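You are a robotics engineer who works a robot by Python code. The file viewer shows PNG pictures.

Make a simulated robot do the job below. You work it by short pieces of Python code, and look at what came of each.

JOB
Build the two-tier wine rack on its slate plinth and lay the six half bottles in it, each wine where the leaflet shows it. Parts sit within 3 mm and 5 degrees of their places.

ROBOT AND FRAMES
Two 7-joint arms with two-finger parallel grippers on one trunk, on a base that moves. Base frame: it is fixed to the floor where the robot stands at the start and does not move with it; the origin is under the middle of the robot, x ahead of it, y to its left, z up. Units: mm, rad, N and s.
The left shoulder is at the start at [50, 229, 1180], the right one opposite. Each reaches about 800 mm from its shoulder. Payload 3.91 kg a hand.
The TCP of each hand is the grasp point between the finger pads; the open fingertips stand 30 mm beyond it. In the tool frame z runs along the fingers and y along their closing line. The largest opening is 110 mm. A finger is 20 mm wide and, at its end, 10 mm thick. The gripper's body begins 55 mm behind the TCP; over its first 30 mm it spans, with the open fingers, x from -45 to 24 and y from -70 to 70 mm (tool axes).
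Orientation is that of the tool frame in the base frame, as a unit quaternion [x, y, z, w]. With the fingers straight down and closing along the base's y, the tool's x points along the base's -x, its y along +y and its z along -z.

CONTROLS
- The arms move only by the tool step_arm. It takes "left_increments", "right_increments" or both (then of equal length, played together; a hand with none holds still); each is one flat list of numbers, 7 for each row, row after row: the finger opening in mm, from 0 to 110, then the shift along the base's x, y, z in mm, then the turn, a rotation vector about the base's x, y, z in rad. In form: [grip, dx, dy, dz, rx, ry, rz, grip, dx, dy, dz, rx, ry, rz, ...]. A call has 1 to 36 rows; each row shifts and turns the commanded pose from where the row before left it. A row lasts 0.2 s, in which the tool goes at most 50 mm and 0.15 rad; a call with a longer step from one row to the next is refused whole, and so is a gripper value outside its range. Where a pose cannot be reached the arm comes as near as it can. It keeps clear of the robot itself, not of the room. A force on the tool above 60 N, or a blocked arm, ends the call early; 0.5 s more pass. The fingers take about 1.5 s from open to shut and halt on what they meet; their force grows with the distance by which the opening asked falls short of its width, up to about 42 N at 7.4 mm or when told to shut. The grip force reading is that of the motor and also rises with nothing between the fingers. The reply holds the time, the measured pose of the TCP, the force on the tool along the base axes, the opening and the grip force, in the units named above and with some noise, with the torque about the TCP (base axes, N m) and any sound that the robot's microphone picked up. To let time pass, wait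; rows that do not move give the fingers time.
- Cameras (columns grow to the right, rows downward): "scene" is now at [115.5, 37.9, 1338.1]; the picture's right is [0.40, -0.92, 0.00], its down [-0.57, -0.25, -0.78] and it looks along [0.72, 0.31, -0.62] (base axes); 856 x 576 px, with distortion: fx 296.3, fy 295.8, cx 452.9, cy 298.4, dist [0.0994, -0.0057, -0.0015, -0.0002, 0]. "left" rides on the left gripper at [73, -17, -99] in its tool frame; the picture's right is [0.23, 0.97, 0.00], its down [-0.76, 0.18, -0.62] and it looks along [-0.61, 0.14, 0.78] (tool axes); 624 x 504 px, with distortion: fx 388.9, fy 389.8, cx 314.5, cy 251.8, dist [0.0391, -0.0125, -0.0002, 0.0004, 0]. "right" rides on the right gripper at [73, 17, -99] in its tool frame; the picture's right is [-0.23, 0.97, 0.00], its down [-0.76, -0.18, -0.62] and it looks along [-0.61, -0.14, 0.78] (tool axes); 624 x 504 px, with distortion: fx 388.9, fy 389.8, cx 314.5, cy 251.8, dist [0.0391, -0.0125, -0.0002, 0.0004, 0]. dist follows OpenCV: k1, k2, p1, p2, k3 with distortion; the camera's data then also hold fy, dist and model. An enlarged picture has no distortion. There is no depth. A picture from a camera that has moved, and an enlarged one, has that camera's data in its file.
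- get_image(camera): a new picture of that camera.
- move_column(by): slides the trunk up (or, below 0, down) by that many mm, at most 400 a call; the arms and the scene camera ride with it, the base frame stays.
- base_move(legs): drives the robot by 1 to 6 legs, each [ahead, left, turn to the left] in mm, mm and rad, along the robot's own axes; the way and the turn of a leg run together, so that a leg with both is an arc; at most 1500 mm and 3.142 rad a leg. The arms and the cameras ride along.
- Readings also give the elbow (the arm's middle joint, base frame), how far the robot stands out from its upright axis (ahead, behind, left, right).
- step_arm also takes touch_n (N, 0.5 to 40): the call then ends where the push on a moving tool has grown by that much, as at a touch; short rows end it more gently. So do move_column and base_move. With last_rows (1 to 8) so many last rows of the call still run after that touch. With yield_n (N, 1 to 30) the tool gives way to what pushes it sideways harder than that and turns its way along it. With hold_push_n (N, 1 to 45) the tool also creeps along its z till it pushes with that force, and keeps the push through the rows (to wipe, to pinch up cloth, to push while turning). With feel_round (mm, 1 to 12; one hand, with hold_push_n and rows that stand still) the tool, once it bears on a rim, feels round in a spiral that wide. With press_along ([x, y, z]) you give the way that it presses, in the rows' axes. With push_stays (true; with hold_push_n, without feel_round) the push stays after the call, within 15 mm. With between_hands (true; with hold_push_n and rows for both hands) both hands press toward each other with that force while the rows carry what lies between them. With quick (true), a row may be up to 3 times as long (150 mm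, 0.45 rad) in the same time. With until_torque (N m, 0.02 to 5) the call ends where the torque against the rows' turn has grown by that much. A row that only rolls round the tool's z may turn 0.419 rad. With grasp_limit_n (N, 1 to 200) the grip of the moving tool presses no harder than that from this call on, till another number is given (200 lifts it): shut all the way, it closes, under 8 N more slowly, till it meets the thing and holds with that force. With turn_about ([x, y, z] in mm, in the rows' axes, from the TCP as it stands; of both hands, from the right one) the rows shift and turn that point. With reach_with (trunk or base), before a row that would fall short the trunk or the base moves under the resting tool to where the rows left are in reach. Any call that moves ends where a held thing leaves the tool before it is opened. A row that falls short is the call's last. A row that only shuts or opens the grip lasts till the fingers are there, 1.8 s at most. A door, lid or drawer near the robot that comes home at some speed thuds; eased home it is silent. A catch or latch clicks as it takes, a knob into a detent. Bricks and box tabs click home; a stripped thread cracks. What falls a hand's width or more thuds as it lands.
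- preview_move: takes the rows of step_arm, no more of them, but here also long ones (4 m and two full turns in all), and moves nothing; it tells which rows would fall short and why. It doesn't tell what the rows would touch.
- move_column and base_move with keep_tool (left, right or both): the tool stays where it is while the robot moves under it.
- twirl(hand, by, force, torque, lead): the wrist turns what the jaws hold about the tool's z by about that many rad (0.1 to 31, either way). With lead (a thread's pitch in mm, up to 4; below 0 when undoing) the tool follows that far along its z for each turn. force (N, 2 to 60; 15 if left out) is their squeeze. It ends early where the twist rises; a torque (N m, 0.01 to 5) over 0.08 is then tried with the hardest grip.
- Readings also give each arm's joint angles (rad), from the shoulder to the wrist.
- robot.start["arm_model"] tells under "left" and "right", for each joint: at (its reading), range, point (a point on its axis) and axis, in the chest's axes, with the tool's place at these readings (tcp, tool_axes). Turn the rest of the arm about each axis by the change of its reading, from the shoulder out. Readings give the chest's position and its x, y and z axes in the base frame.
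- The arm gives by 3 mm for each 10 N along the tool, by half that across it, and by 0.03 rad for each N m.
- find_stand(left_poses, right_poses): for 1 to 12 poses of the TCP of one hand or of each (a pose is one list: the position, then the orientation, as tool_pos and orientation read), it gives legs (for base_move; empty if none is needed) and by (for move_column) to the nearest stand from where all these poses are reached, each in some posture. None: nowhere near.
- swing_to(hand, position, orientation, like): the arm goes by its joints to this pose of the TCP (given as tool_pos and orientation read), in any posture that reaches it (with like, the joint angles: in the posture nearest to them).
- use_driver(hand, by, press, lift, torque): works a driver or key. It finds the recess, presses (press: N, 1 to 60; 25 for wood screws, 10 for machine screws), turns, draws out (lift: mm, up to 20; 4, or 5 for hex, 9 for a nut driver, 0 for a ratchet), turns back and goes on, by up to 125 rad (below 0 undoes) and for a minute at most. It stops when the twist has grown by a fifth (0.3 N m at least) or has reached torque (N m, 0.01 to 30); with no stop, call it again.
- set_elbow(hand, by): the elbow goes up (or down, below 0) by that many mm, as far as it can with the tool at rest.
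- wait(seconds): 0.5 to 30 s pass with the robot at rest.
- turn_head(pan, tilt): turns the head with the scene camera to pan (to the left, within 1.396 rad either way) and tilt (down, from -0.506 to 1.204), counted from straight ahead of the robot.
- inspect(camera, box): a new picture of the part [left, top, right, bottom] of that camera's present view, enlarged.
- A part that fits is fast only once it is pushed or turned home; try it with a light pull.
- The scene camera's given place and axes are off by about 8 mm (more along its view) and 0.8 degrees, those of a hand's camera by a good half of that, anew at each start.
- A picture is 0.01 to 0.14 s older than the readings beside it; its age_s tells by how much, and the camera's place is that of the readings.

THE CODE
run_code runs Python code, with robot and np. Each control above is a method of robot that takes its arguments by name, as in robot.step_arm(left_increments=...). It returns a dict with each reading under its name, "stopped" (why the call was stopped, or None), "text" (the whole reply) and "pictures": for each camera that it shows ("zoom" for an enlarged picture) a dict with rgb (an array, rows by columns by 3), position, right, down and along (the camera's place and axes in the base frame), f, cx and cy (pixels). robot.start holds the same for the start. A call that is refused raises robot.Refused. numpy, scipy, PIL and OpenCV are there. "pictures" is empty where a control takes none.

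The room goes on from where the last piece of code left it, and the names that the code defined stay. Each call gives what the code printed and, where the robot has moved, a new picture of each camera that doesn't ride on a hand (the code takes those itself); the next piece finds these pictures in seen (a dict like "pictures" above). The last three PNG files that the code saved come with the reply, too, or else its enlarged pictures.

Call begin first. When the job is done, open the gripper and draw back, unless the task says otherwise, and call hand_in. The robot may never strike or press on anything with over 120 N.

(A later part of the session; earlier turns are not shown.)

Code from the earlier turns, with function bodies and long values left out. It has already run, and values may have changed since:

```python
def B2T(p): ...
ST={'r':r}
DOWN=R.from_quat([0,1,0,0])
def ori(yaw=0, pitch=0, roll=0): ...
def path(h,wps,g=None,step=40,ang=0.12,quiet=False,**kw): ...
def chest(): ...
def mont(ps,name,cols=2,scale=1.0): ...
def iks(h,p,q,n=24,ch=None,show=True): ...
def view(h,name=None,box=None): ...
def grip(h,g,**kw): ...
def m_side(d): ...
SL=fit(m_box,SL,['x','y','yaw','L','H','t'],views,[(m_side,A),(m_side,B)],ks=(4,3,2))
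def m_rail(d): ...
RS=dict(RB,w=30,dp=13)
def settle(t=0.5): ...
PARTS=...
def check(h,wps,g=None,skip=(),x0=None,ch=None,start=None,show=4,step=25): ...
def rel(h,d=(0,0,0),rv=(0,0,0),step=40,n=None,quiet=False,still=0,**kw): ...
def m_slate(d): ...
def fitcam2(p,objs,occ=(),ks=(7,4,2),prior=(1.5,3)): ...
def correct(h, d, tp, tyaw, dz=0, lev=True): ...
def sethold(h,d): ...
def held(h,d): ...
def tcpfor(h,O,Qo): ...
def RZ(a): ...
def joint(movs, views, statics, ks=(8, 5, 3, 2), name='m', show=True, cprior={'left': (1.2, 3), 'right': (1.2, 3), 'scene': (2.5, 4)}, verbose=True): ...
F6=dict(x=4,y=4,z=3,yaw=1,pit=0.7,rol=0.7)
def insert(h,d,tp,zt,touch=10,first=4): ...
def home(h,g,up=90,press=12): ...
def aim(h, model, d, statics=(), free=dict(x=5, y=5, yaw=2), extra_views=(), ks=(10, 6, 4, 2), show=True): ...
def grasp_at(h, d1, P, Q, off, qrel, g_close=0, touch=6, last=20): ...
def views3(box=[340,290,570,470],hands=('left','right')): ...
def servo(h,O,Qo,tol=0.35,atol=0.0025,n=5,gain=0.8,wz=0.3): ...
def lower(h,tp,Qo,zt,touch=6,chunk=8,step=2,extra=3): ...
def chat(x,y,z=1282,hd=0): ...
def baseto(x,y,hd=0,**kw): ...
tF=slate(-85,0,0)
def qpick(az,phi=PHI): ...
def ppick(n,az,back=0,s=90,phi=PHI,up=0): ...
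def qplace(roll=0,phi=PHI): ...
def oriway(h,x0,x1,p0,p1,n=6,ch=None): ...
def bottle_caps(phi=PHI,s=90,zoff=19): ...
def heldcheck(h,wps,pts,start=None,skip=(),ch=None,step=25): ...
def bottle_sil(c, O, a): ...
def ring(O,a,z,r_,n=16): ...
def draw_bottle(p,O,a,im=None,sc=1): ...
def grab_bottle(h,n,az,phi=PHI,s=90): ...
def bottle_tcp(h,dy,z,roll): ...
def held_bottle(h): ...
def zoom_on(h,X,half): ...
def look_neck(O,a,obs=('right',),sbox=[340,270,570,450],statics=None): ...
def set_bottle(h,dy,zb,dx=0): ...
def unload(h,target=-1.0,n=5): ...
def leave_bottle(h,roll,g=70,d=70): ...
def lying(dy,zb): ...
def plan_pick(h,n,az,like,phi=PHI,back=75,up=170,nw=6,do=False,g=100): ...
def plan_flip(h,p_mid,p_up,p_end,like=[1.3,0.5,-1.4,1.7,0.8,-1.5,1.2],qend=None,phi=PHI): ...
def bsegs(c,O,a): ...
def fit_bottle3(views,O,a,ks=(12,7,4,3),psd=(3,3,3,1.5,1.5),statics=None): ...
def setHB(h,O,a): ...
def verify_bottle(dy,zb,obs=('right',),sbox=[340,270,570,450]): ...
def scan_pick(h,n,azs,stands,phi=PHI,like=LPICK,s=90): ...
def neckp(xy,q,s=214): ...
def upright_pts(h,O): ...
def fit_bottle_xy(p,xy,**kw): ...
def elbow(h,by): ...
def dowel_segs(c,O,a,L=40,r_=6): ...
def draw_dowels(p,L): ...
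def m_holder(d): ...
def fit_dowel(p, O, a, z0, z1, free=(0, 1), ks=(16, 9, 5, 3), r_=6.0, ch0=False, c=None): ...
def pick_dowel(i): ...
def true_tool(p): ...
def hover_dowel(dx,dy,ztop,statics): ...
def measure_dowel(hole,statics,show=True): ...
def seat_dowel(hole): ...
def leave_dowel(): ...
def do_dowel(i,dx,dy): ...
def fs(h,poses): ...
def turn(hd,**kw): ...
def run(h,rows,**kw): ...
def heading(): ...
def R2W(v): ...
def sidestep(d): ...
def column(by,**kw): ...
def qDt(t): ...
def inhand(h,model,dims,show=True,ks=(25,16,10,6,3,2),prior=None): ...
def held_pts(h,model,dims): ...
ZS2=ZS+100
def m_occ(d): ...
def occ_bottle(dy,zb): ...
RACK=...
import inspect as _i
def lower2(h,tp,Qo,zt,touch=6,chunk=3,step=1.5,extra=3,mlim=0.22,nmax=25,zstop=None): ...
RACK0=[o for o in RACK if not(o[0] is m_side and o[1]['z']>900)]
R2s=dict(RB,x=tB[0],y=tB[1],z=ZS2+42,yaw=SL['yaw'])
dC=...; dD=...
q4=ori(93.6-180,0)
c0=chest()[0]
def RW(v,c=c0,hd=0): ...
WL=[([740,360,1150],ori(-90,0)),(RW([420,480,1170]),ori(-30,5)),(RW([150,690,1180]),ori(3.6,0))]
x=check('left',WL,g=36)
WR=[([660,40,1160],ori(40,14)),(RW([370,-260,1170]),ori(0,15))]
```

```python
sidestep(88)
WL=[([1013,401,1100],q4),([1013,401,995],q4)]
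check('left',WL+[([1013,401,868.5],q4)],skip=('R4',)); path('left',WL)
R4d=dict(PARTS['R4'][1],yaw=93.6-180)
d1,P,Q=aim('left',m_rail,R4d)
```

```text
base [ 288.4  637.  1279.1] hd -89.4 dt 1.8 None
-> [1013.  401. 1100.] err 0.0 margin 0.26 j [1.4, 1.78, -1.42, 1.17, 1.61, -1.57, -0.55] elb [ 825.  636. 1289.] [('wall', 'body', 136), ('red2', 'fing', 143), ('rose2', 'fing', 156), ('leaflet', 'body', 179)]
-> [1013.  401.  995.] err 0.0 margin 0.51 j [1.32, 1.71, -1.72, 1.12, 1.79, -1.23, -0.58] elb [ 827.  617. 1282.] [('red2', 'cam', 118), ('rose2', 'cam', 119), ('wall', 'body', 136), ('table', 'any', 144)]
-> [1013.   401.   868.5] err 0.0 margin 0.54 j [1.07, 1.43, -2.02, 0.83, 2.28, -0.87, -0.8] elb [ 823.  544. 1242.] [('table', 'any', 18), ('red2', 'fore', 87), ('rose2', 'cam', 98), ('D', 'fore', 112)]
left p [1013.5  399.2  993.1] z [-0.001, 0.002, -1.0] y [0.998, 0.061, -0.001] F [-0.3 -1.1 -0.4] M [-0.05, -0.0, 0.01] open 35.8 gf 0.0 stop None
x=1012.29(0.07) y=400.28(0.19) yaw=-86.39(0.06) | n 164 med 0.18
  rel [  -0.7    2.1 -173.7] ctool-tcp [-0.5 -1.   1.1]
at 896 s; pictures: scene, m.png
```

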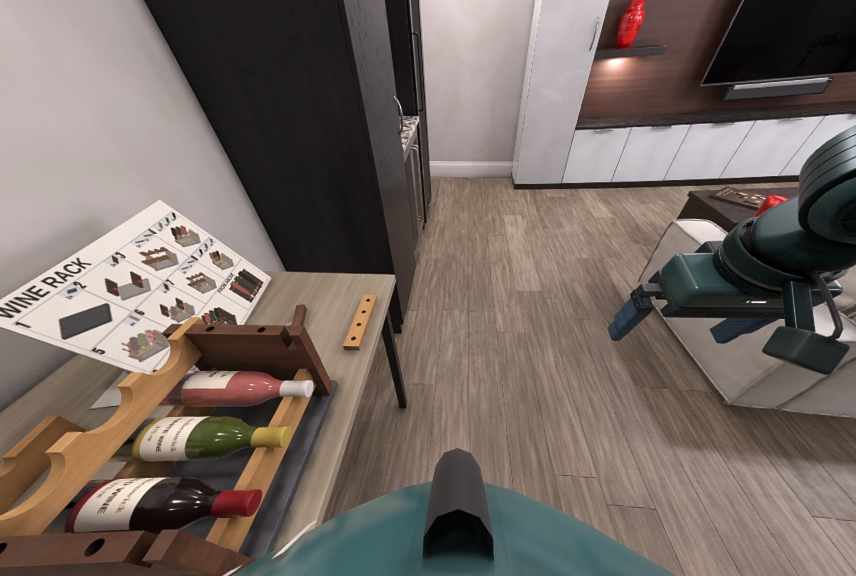

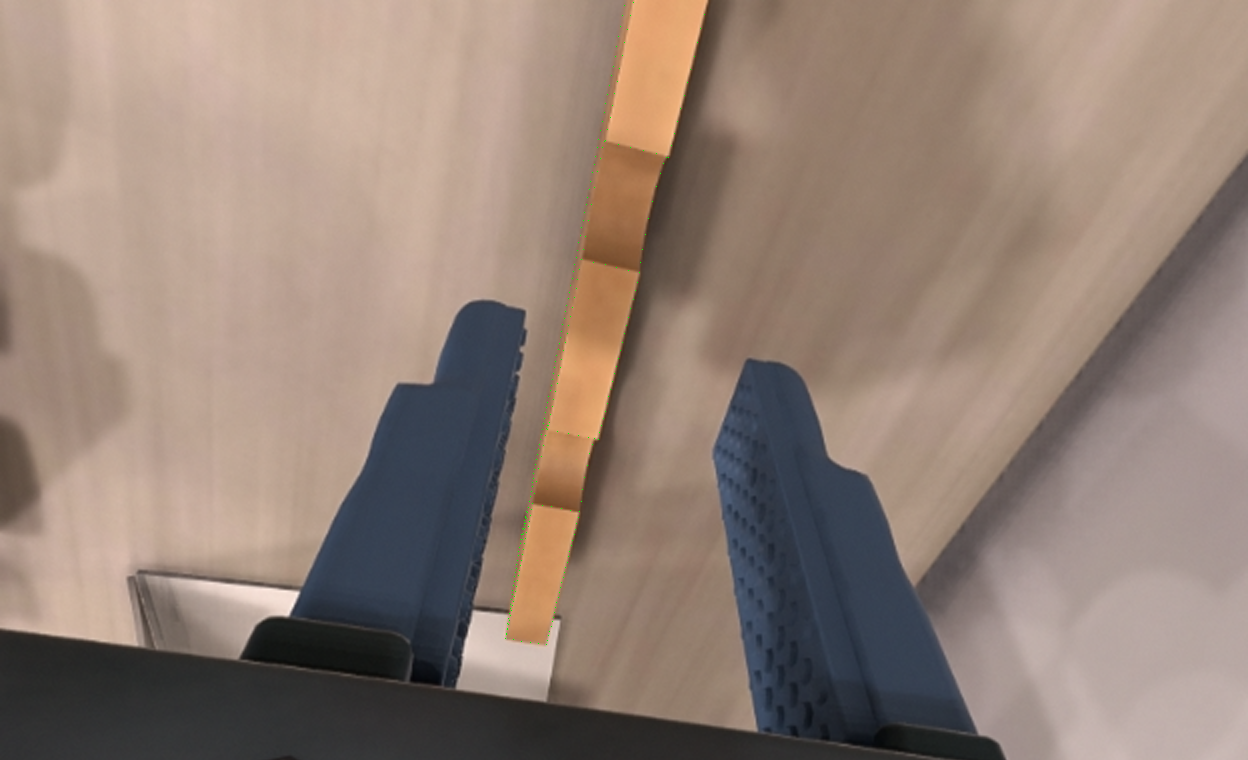

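```python
ok=grasp_at('left',d1,P,Q,[0,0,40],DOWN)
if ok:
    rel('left',[0,0,30],step=10)
    pts=held_pts('left',m_rail,RS)
    WL=[([1000,410,1150],q4),([950,470,1160],q4)]
    heldcheck('left',WL,pts,skip=('R4',)); check('left',WL,skip=('R4',))
```

```text
left p [1011.7  398.9  858.6] z [-0.011, 0.005, -1.0] y [0.998, 0.061, -0.01] F [ 0.7 -0.5 -0.1] M [0.01, 0.03, -0.02] open 35.8 gf 0.1 stop None
  miss [-1.  -2.5 -0.8]
left p [1011.7  399.9  858.6] z [-0.011, 0.005, -1.0] y [0.998, 0.061, -0.01] F [-0.2  0.4  0.2] M [0.0, 0.0, 0.0] open 16.0 gf 42.1 stop None
left p [1012.8  398.9  887.2] z [-0.011, 0.005, -1.0] y [0.998, 0.061, -0.01] F [ 0.6  0.1 -1.7] M [-0.02, -0.03, 0.01] open 16.0 gf 42.2 stop None
   held -> [1000.  410. 1150.] [('rose2', 34), ('table', 50), ('leaflet', 53), ('leafbase', 67)]
   held -> [ 950.  470. 1160.] [('rose2', 65), ('red2', 74), ('leaflet', 75), ('white1', 101)]
-> [1000.  410. 1150.] err 0.0 margin 0.30 j [1.35, 1.82, -1.23, 1.25, 1.58, -1.71, -0.51] elb [ 822.  649. 1299.] [('table', 'any', 60), ('red2', 'fore', 102), ('rose2', 'cam', 110), ('b1L', 'body', 134)]
-> [ 950.  470. 1160.] err 0.0 margin 0.30 j [1.39, 2.09, -1.28, 1.6, 1.67, -1.7, -0.41] elb [ 796.  725. 1310.] [('red2', 'fing', 131), ('wall', 'body', 161), ('rose2', 'fing', 166), ('D', 'fing', 170)]
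at 902 s; pictures: scene
```

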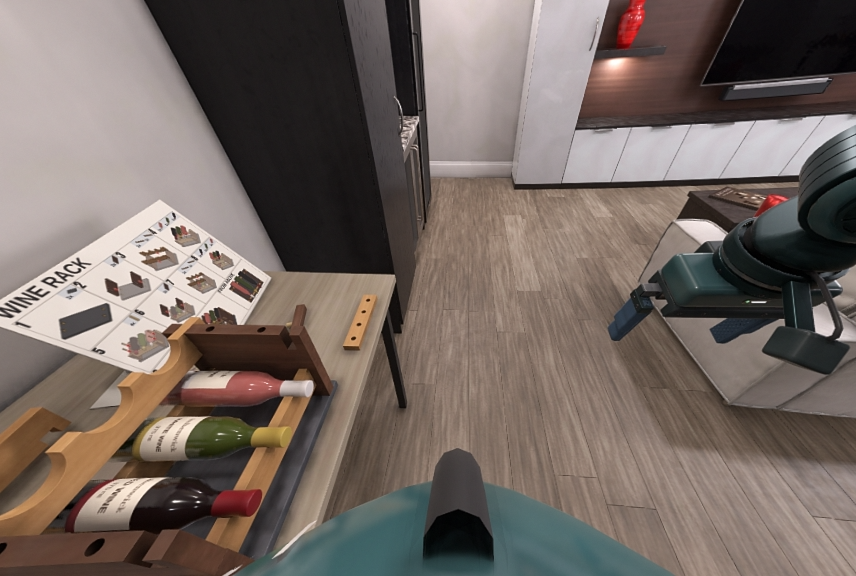

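```python
path('left',[([1005,402,1145],q4),([960,460,1160],q4)],step=25)
sidestep(-90)
turn(0)
c0=chest()[0]
WL=[(RW([380,480,1160],c0),ori(-45,0)),(RW([450,230,1150],c0),ori(-90.8,0))]
x=check('left',WL,skip=('R4',)); heldcheck('left',WL,pts,skip=('R4',))
for bx,by in [(100,260),(150,230),(150,160)]:
    ch2=chat(bx,by,1280); print(bx,by)
    check('left',[([595,311,1150],ori(-90.8,0)),([595,311,1025],ori(-90.8,0))],g=16,skip=('R4',),x0=x,ch=ch2,start=(RW([450,230,1150],[bx,by]),ori(-90.8,0)))
```

```text
left p [ 958.7  462.2 1159.5] z [0.007, -0.002, -1.0] y [0.998, 0.063, 0.007] F [-1.   0.3 -2.5] M [0.03, -0.0, -0.03] open 16.0 gf 42.0 stop None
base [ 196.7  635.7 1277.4] hd -89.3 dt 1.8 None
base [ 196.7  636.1 1277.4] hd -0.4 dt 4.0 None ['stops so far: 1'] L [ 384.5 1304.  1158.9] [1.482, 2.035, -1.304, 1.55, 1.604, -1.752, -0.424]
-> [ 576.7 1116.1 1160. ] err 0.0 margin 0.20 j [1.48, 1.51, -1.25, 1.76, 1.61, -1.8, -0.52] elb [ 290. 1173. 1280.] [('table', 'any', 308), ('white1', 'body', 475), ('D', 'upper', 496), ('capL', 'upper', 503)]
-> [ 646.7  866.1 1150. ] err 0.0 margin 0.20 j [1.51, 0.89, -1.29, 1.83, 1.59, -1.81, -0.64] elb [ 461. 1091. 1270.] [('white1', 'body', 247), ('table', 'any', 299), ('red2', 'body', 303), ('capL', 'fing', 347)]
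   held -> [ 576.7 1116.1 1160. ] [('table', 298), ('white1', 334), ('torso', 430), ('red2', 434)]
   held -> [ 646.7  866.1 1150. ] [('white1', 238), ('red2', 240), ('D', 247), ('R2', 255)]
100 260
-> [ 595.  311. 1150.] err 0.0 margin 0.21 j [1.55, 0.32, -1.36, 1.45, 1.53, -1.78, -0.46] elb [ 451.  568. 1279.] [('D', 'fing', 76), ('C', 'fing', 141), ('b1M', 'fing', 152), ('b1L', 'fing', 159)]
-> [ 595.  311. 1025.] err 0.0 margin 0.27 j [1.36, 0.33, -1.47, 1.45, 1.37, -1.57, -0.48] elb [ 443.  571. 1219.] [('b1M', 'fing', 35), ('R3', 'fing', 51), ('b1R', 'fing', 72), ('b1L', 'fing', 73)]
150 230
-> [ 595.  311. 1150.] err 0.0 margin 0.21 j [1.53, 0.47, -1.34, 1.73, 1.57, -1.79, -0.33] elb [ 485.  583. 1274.] [('D', 'fing', 76), ('C', 'fing', 141), ('b1M', 'fing', 152), ('b1L', 'fing', 152)]
-> [ 595.  311. 1025.] err 0.0 margin 0.26 j [1.33, 0.49, -1.48, 1.73, 1.36, -1.59, -0.36] elb [ 476.  587. 1215.] [('b1M', 'fing', 35), ('R3', 'fing', 51), ('b1R', 'fing', 72), ('b1L', 'fing', 73)]
150 160
-> [ 595.  311. 1150.] err 0.0 margin 0.21 j [1.52, 0.68, -1.31, 1.82, 1.59, -1.8, -0.45] elb [ 454.  568. 1272.] [('D', 'fing', 97), ('C', 'fing', 141), ('b1M', 'fing', 152), ('b1L', 'fing', 153)]
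-> [ 595.  311. 1025.] err 0.0 margin 0.25 j [1.31, 0.69, -1.44, 1.81, 1.36, -1.58, -0.48] elb [ 444.  571. 1217.] [('b1M', 'fing', 35), ('R3', 'fing', 51), ('b1R', 'fing', 72), ('b1L', 'fing', 73)]
at 912 s; pictures: scene
```

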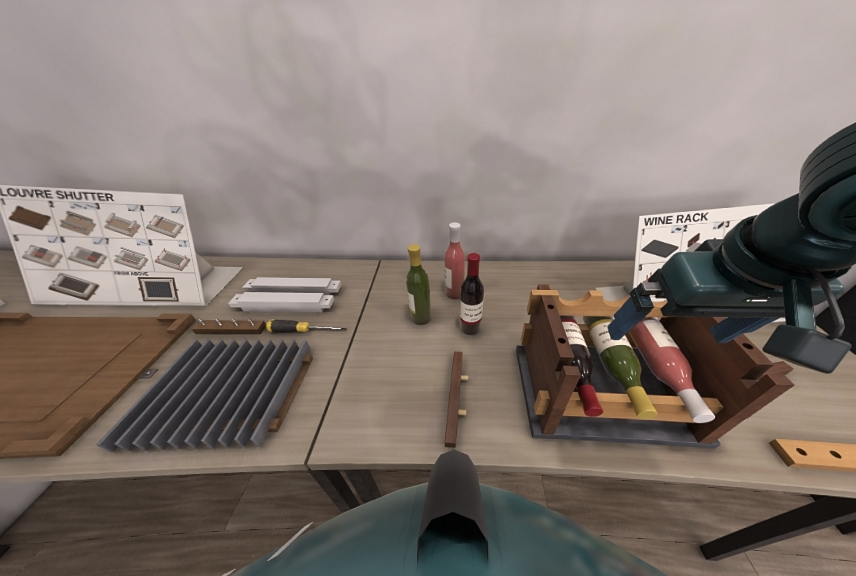

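```python
path('left',WL,step=35)
baseto(140,290,0)
QRu=RZ(-91.1); tFu=tF+np.array([-0.5,0.6,0])
p1,q1=tcpfor('left',[tFu[0],tFu[1],ZS2+100+12],QRu); print(p1)
WL=[([p1[0],p1[1],1140],q1),(p1,q1)]
check('left',WL,skip=('R4',)); heldcheck('left',WL,pts,skip=('R4',))
WR=[([565,40,1140],ori(82,20))]; check('right',WR)
path('right',WR); path('left',WL,step=25)
SBOX=[335,235,565,420]
vs=views3(SBOX)
d,dD,dC=joint([(m_rail,held('left',RS),F6),(m_side,dict(dD),dict(x=2,y=2,yaw=0.5,rol=1)),(m_side,dict(dC),dict(x=2,y=2,yaw=0.5,rol=1))],vs,RACK0,ks=(12,8,5,3,2)); print(tFu)
```

```text
left p [ 647.9  865.6 1149.5] z [0.001, -0.004, -1.0] y [1.0, -0.013, 0.001] F [ 0.3  0.7 -2. ] M [-0.01, 0.0, -0.02] open 16.0 gf 42.3 stop None
base [ 139.8  288.2 1274.8] hd -0.7 dt 3.9 None ['stops so far: 1']
[ 594.3  310.7 1094.8]
-> [ 594.3  310.7 1140. ] err 0.0 margin 0.21 j [1.55, 0.31, -1.37, 1.59, 1.55, -1.77, -0.3] elb [ 495.  588. 1272.] [('D', 'fing', 72), ('C', 'fing', 135), ('b1M', 'fing', 145), ('b1L', 'fing', 150)]
-> [ 594.3  310.7 1094.8] err 0.0 margin 0.28 j [1.48, 0.32, -1.42, 1.61, 1.49, -1.69, -0.3] elb [ 493.  592. 1250.] [('b1M', 'fing', 103), ('C', 'fing', 120), ('R3', 'fing', 121), ('D', 'fing', 121)]
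   held -> [ 594.3  310.7 1140. ] [('D', 57), ('C', 57), ('b1M', 137), ('b1R', 138)]
   held -> [ 594.3  310.7 1094.8] [('D', 12), ('C', 12), ('b1M', 96), ('b1R', 96)]
-> [ 565.   40. 1140.] err 0.0 margin 0.21 j [1.39, 1.13, -1.21, 1.93, 1.78, -1.5, -0.64] elb [ 332. -215. 1255.] [('C', 'fing', 125), ('R2', 'fing', 167), ('dowels', 'fing', 189), ('R3', 'fing', 195)]
right p [ 565.8   39.6 1139.9] z [0.044, 0.341, -0.939] y [-0.991, 0.131, 0.001] F [ 0.5 -0.1  0. ] M [0.03, 0.01, 0.0] open 109.8 gf 0.2 stop None
left p [ 594.4  309.3 1094.2] z [-0.001, -0.003, -1.0] y [1.0, -0.026, -0.0] F [-0.2  0.7 -1.7] M [0.04, 0.01, -0.03] open 16.0 gf 41.5 stop None
 cams [[-0.4, 0.0, -0.0, -0.1, -0.9, -0.7], [-0.5, -1.4, 1.6, -2.5, 0.0, -0.2], [1.0, -0.6, 1.2, -2.4, 1.1, 0.3]] med 0.25 n 1992
   x=594.67(0.14) y=310.15(0.16) z=1057.87(0.15) yaw=-91.31(0.06) pit=-0.43(0.06) rol=0.09(0.08)
   x=682.03(0.18) y=450.81(0.22) yaw=-0.99(0.07) rol=-0.29(0.14)
   x=676.82(0.14) y=170.41(0.17) yaw=-0.94(0.06) rol=-0.24(0.11)
[594.3 312.    0. ]
at 925 s; pictures: scene, m.png
```

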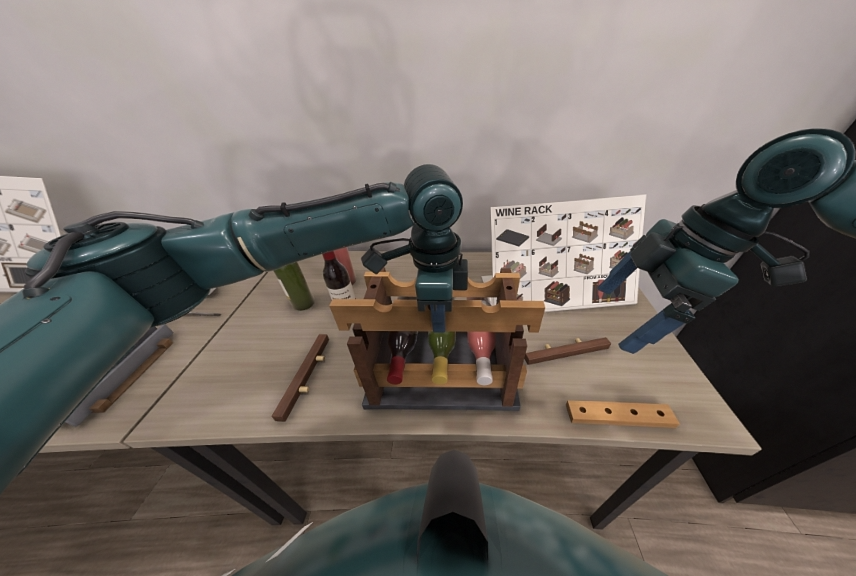

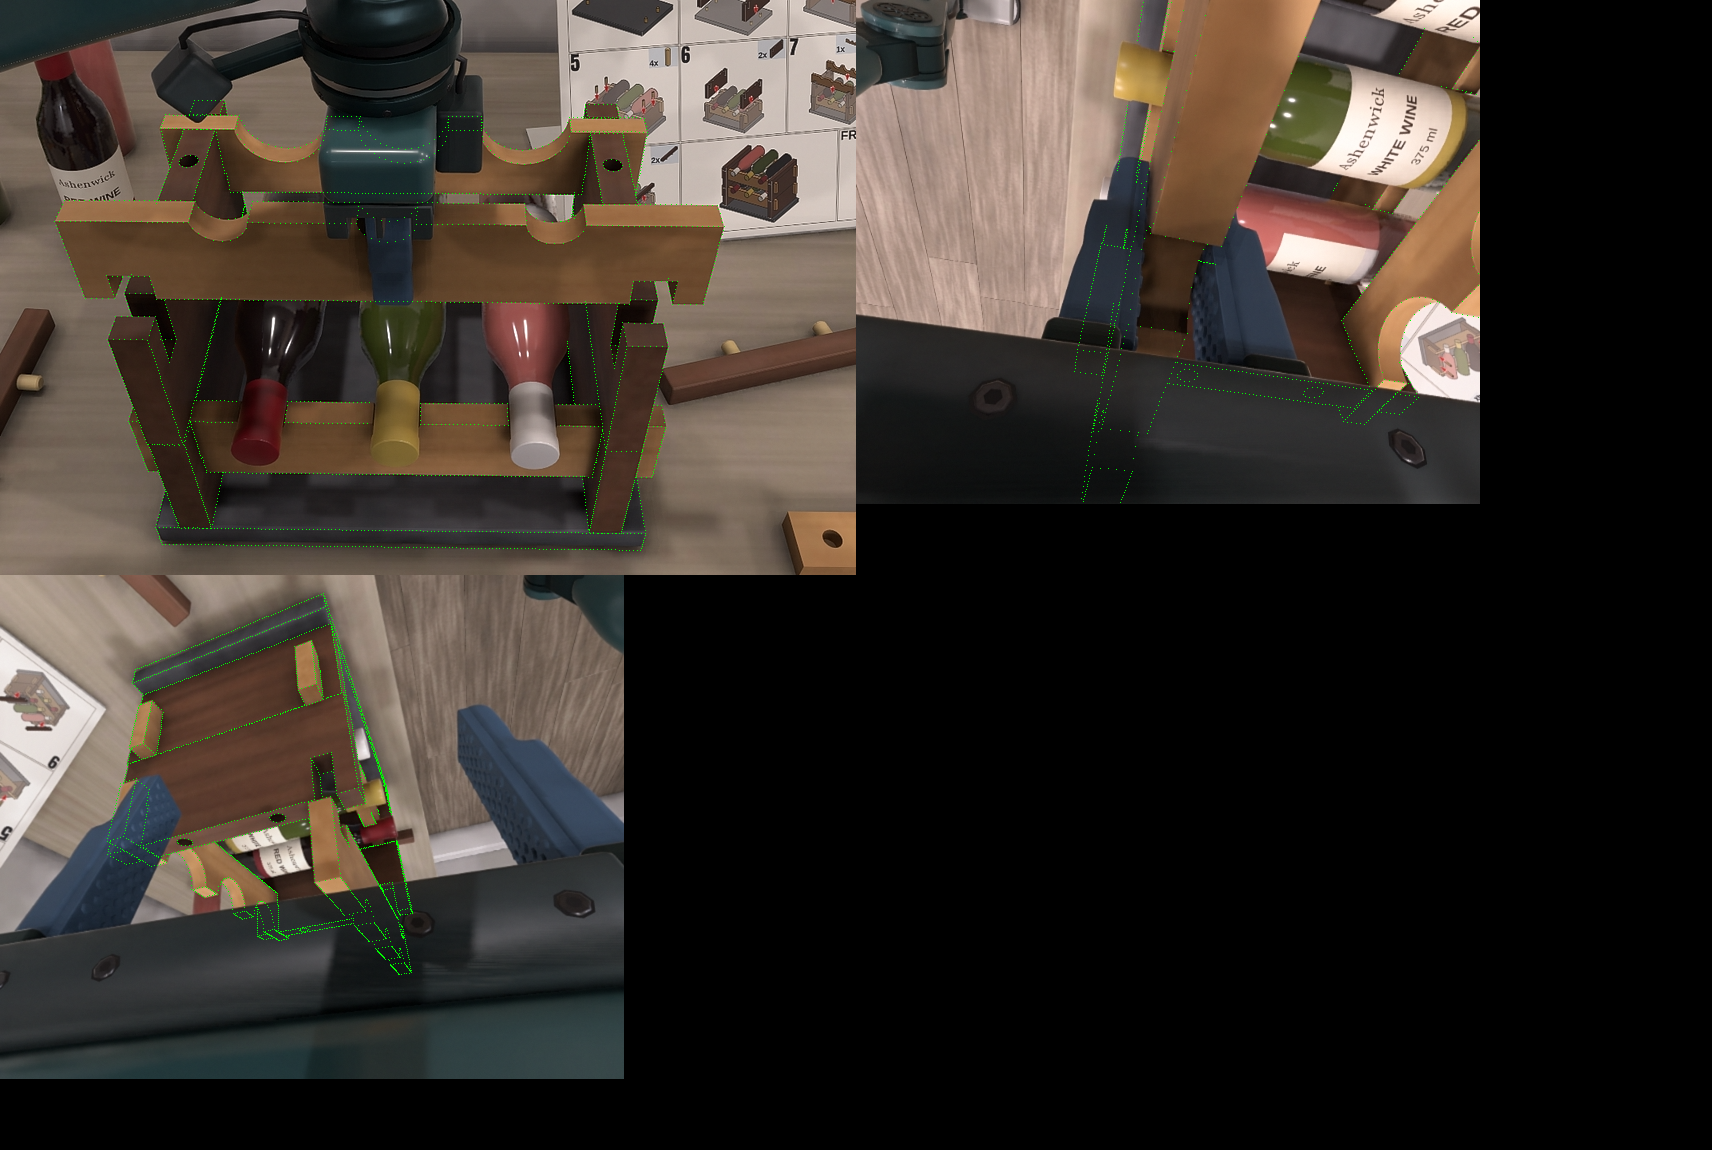

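```python
sethold('left',d)
tFu=np.array([594.5,312.3,0]); QRu=RZ(-91.07)
servo('left',[tFu[0],tFu[1],ZS2+100+5],QRu,n=4,gain=0.6)
rem=lower2('left',tFu,QRu,ZS2+42,chunk=4,step=2,mlim=0.2,zstop=46)
vs=views3(SBOX)
d,dD,dC=joint([(m_rail,held('left',RS),F6),(m_side,dict(dD),dict(x=2,y=2,yaw=0.5,rol=1)),(m_side,dict(dC),dict(x=2,y=2,yaw=0.5,rol=1))],vs,RACK0,ks=(6,4,3,2),show=False); print(held('left',RS))
```

```text
servo 3 [-0.1 -1.   1.5] [-1.3  0.4  4.2] F [ 0.5 -0.3 -1.9]
   rem 57.6 exy [-0.3  1. ] F [ 0.7 -0.5 -2.1] M [0.01, -0.03, -0.04] None
   rem 55.7 exy [-0.7 -1.6] F [ 0.4  0.5 -2.2] M [-0.0, 0.02, 0.01] None
   rem 51.2 exy [ 0.4 -0.3] F [ 0.3 -0.3 -2.7] M [-0.02, 0.01, -0.02] None
   rem 46.6 exy [0.1 0.6] F [ 0.4 -0.7 -2.1] M [-0.02, 0.04, -0.01] None
   rem 43.7 exy [-0.2  1.3] F [ 0.4  0.7 -2.1] M [-0.02, 0.03, -0.02] None
 cams [[-0.6, 0.0, -0.4, 0.1, -1.5, -0.6], [0.6, 0.4, 0.5, -1.7, -0.4, 0.1], [1.1, -0.6, 1.0, -2.7, 0.8, 0.4]] med 0.25 n 1933
   x=594.19(0.13) y=310.72(0.15) z=1028.68(0.15) yaw=-90.88(0.06) pit=0.01(0.06) rol=0.02(0.09)
   x=681.87(0.20) y=450.77(0.22) yaw=-0.91(0.08) rol=-0.24(0.14)
   x=676.77(0.14) y=170.33(0.16) yaw=-0.73(0.06) rol=-0.14(0.11)
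{'L': 336, 'H': 58, 't': 16, 'nw': 23, 'nd': 18, 'sp': 85, 'w': 30, 'dp': 13, 'x': np.float64(594.6977560948708), 'y': np.float64(311.045216573067), 'z': np.float64(1029.2746805003703), 'yaw': np.float64(-90.73894695143643), 'pit': np.float64(-0.01907663012073975), 'rol': np.float64(0.08739604707491593)}
at 933 s; pictures: scene, 1079_zoom.png
```

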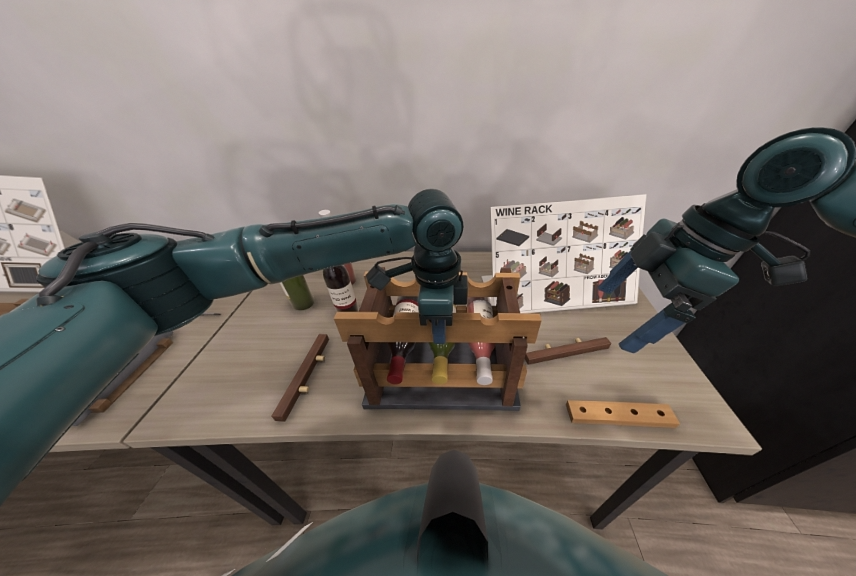

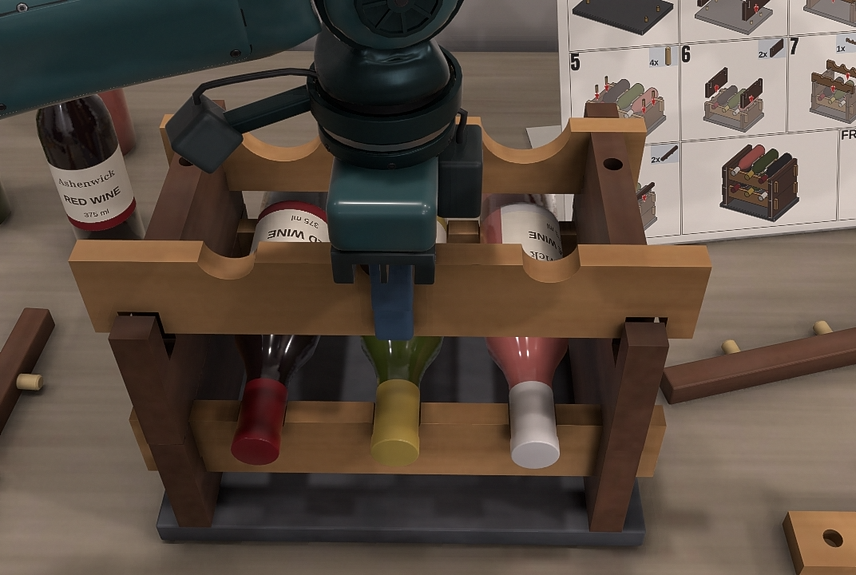

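```python
sethold('left',d)
tFu=np.array([594.4,312.1,0])
rem=lower2('left',tFu,RZ(-91.12),ZS2+42,chunk=3,step=1.5,mlim=0.22); print(rem)
```

```text
rem 39.6 exy [ 1.7 -0.2] F [-0.6 -0.3 -1.8] M [-0.02, -0.03, 0.0] None
   rem 37.6 exy [-1.1 -0.2] F [-3.2  1.6  0.7] M [0.35, -0.0, -0.05] None
37.58335815172643
at 935 s; pictures: scene
```

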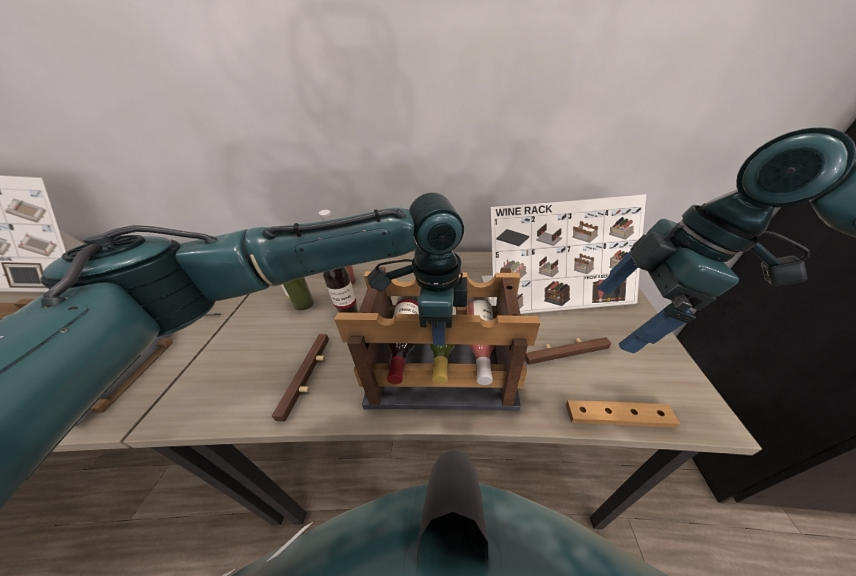

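```python
def pr(h,D):
    hh=held(h,D); r=ST['r']; M=B2T(r[h+'_moment'])
    print([round(float(hh[k]),2) for k in('x','y','z','yaw','pit','rol')],'F',B2T(r[h+'_contact_force']),np.round(M,2).tolist()); return M
rel('left',[-1.2,0,0.5],n=2,still=1,quiet=True); pr('left',RS)
for i in range(4):
    r=rel('left',[0,0,-2],n=2,touch_n=6,quiet=True); M=pr('left',RS)
    if abs(M[0])>0.3: break
```

```text
[593.77, 313.27, 1022.18, -91.13, -0.19, -0.27] F [-0.7 -0.4 -1.8] [-0.0, 0.02, 0.05]
[594.43, 313.18, 1020.68, -91.13, -0.12, -0.17] F [-0.3  0.6 -1.5] [-0.02, -0.01, 0.07]
[593.81, 312.52, 1019.27, -91.29, -0.22, -0.11] F [ 0.1 -0.6 -1.4] [0.01, -0.04, 0.03]
[594.49, 313.44, 1016.87, -91.29, -0.22, -0.11] F [-0.6 -0.1 -2.3] [0.03, -0.0, 0.07]
[594.63, 312.41, 1014.87, -91.29, -0.22, -0.11] F [ 0.  -0.8 -2.1] [0.01, -0.01, 0.02]
at 939 s; pictures: scene
```

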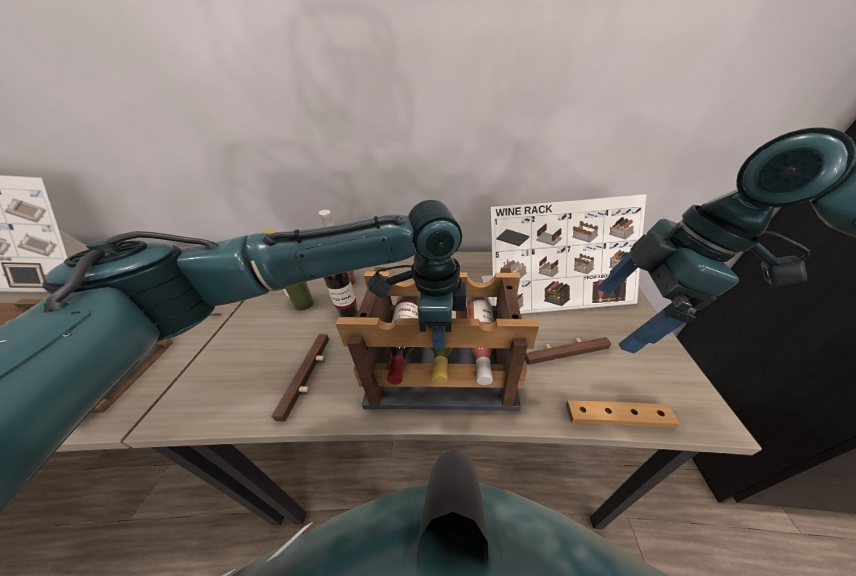

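```python
rem=lower2('left',[594.3,312.3,0],RZ(-91.15),ZS2+42,chunk=4,step=2,mlim=0.3); print(rem)
```

```text
rem 25.0 exy [0.9 0.3] F [-0.6  0.4 -1.3] M [-0.02, -0.01, 0.03] None
   rem 21.6 exy [-0.3 -0. ] F [-0.1 -0.5 -0.8] M [0.03, -0.02, 0.02] None
   rem 17.2 exy [-0.2  0.7] F [ 0.1  0.4 -2.1] M [0.01, -0.03, 0.01] None
   rem 14.2 exy [-0.1  1.4] F [ 3.3 -0.3 -2.3] M [0.02, -0.05, -0.01] None
   rem 9.9 exy [ 0.5 -0.9] F [ 0.1 -0.9 -1.8] M [-0.07, 0.02, 0.05] None
   rem 6.8 exy [0.4 0.1] F [ 0.3 -0.1 -1.5] M [-0.01, -0.03, -0.03] None
   rem 0.9 exy [-0.7 -0.6] F [-1.4 -0.4 -0.7] M [-0.03, -0.01, -0.17] None
   rem -1.1 exy [0.8 1.2] F [-0.7  0.3  4.6] M [0.05, 0.05, 0.01] None
-1.1239243339947507
at 946 s; pictures: scene
```

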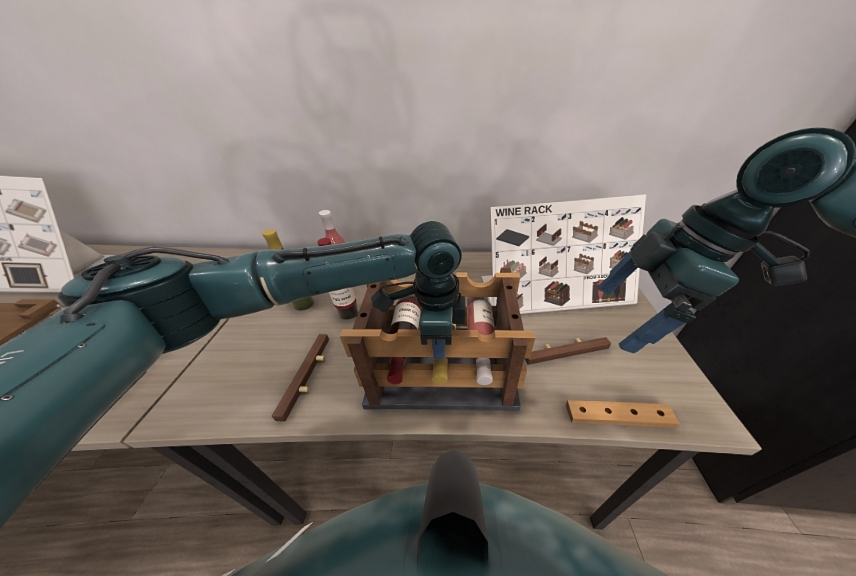

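```python
grip('left',36); settle(); 
rel('left',[0,0,110],step=20)
R4s=dict(RS,x=tF[0],y=tF[1],z=ZS2+42,yaw=SL['yaw'])
vs=views3(SBOX)
d,dD,dC=joint([(m_rail,dict(R4s,pit=0,rol=0),F6),(m_side,dict(dD),dict(x=2,y=2,yaw=0.5,rol=1)),(m_side,dict(dC),dict(x=2,y=2,yaw=0.5,rol=1))],vs,RACK0,ks=(6,4,3,2)); print(R4s)
RACK.append((m_rail,R4s)); RACK0.append((m_rail,R4s)); PARTS['R4']=(m_rail,R4s)
z=view('scene',None,[490,195,650,315]); mont([z],'z',cols=1)
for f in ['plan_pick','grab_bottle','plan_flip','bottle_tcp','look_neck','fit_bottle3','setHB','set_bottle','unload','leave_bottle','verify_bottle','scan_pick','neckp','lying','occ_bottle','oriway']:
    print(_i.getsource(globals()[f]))
```

```text
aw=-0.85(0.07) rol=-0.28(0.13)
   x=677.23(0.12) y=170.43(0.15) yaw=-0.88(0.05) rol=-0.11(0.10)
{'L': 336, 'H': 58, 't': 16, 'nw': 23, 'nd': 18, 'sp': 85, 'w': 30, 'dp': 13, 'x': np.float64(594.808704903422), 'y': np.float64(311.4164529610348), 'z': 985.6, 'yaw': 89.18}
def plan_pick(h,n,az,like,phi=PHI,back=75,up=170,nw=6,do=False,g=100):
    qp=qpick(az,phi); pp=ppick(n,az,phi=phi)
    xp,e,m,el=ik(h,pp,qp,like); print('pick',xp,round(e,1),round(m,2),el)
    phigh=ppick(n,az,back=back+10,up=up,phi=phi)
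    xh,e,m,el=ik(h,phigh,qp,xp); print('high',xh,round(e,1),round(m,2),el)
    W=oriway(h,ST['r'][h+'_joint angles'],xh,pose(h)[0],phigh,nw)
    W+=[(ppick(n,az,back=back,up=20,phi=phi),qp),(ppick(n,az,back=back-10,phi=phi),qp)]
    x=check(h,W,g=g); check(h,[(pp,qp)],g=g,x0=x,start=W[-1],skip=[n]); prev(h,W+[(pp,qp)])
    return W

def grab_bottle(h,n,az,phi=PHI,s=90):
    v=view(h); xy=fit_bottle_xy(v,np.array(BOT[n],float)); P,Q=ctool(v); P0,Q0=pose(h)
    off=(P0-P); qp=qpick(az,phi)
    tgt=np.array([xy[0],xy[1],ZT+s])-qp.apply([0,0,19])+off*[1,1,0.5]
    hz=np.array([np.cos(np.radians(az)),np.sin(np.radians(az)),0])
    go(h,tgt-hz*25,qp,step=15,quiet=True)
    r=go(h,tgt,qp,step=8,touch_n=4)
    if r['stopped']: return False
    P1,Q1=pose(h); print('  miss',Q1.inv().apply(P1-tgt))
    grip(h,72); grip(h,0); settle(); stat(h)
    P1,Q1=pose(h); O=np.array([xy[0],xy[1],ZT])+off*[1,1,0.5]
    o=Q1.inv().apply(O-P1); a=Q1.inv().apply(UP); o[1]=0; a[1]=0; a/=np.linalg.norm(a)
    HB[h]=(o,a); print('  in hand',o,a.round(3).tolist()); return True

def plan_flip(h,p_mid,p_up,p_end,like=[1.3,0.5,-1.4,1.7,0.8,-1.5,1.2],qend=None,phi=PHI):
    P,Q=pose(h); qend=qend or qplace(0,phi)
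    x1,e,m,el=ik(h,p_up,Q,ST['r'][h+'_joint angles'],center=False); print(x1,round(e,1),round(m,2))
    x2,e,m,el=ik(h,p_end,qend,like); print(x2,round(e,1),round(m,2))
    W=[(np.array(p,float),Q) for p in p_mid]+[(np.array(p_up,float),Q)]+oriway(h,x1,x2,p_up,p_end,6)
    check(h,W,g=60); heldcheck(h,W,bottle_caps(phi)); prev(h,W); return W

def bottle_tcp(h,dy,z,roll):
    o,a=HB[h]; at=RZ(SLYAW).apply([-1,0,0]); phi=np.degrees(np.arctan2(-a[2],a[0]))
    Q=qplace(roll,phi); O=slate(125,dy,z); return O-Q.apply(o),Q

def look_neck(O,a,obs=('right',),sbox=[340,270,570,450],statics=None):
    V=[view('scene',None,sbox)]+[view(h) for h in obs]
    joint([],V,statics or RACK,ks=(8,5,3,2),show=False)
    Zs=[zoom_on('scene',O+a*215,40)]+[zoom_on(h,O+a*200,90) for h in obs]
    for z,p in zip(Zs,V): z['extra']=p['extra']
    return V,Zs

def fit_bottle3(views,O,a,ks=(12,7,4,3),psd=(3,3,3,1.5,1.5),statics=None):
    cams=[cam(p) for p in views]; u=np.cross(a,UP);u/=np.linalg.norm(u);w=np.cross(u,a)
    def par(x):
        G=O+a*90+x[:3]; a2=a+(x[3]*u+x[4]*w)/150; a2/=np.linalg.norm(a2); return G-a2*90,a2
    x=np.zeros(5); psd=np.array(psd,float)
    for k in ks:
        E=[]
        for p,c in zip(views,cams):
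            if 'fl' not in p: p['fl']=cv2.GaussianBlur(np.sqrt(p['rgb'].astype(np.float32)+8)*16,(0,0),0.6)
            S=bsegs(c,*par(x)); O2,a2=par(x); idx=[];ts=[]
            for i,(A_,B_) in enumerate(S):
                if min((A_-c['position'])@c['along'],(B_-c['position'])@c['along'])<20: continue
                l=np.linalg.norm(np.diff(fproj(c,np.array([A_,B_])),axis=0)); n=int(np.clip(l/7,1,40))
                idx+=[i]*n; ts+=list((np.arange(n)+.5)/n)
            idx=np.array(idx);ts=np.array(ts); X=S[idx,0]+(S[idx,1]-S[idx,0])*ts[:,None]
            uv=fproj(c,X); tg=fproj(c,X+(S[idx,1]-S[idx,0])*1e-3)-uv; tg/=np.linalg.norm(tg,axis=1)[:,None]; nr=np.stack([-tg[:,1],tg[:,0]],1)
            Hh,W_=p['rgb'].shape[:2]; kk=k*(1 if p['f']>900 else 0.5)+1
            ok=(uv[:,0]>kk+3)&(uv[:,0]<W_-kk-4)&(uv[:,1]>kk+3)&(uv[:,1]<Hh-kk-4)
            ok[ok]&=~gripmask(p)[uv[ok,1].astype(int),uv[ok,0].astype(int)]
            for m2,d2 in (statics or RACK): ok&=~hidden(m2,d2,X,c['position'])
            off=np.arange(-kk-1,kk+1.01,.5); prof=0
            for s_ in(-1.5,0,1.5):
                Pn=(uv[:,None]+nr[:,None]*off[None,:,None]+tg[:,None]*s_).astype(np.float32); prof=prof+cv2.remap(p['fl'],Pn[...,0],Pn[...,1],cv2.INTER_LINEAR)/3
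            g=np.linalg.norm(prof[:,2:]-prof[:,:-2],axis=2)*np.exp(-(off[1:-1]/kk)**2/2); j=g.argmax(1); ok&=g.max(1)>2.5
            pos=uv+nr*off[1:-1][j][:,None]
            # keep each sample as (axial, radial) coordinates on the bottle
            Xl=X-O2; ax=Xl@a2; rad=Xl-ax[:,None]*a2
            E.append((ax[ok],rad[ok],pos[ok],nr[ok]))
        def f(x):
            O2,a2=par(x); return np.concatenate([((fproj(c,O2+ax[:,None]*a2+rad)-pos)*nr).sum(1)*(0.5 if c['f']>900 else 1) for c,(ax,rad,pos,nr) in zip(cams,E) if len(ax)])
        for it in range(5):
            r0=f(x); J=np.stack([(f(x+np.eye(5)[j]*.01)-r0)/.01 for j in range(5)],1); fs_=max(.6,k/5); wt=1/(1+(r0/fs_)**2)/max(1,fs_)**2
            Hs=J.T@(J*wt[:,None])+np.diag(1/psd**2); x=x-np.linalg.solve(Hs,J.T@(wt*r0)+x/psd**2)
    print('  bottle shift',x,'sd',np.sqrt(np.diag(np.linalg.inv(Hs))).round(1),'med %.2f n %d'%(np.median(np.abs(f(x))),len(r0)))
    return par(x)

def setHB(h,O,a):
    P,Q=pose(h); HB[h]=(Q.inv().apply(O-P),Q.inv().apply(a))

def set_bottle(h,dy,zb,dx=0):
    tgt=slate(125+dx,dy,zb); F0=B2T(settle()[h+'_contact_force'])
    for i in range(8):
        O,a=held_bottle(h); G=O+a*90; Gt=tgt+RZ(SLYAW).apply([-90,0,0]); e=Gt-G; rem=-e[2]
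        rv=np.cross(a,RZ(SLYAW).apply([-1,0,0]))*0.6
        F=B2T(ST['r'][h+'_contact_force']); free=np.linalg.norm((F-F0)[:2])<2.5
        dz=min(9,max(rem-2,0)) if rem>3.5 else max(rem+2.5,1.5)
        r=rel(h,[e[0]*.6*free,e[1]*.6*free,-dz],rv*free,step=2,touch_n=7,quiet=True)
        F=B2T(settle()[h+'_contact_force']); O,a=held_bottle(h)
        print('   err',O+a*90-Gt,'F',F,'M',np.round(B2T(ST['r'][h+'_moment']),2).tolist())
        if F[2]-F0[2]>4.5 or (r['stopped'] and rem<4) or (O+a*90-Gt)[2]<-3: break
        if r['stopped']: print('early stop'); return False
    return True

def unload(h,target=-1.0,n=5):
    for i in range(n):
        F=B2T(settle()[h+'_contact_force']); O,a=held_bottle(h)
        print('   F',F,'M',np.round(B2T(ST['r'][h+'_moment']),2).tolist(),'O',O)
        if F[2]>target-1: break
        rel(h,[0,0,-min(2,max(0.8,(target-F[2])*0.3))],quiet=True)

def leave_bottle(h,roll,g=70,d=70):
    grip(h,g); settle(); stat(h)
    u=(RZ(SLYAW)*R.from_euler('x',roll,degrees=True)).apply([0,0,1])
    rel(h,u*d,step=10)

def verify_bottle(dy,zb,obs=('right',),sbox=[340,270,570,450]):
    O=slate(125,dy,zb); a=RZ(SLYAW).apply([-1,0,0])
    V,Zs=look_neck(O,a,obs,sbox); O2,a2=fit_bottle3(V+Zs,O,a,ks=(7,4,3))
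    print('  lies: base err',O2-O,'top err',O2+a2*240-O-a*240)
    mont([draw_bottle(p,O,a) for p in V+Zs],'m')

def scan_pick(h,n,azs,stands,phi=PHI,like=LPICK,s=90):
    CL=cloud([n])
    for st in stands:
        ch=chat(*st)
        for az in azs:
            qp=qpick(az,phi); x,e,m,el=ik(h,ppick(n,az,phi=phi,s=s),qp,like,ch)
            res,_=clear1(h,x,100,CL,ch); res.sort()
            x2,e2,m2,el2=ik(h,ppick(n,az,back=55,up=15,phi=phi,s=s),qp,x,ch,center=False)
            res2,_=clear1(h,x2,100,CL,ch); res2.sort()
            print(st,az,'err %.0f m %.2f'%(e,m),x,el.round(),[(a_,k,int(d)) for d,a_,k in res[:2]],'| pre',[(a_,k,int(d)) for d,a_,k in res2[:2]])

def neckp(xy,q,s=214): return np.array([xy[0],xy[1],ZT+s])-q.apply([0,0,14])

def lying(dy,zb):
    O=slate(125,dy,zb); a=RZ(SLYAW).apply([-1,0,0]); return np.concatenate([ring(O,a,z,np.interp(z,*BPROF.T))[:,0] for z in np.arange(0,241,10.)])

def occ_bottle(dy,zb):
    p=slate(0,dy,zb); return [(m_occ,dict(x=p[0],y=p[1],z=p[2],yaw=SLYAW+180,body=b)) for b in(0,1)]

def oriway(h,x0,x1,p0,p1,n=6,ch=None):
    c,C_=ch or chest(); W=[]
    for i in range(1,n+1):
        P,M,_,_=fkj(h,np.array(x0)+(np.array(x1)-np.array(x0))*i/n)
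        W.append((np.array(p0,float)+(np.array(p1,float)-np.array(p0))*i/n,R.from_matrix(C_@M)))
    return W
at 950 s; pictures: scene, m.png, z.png
```

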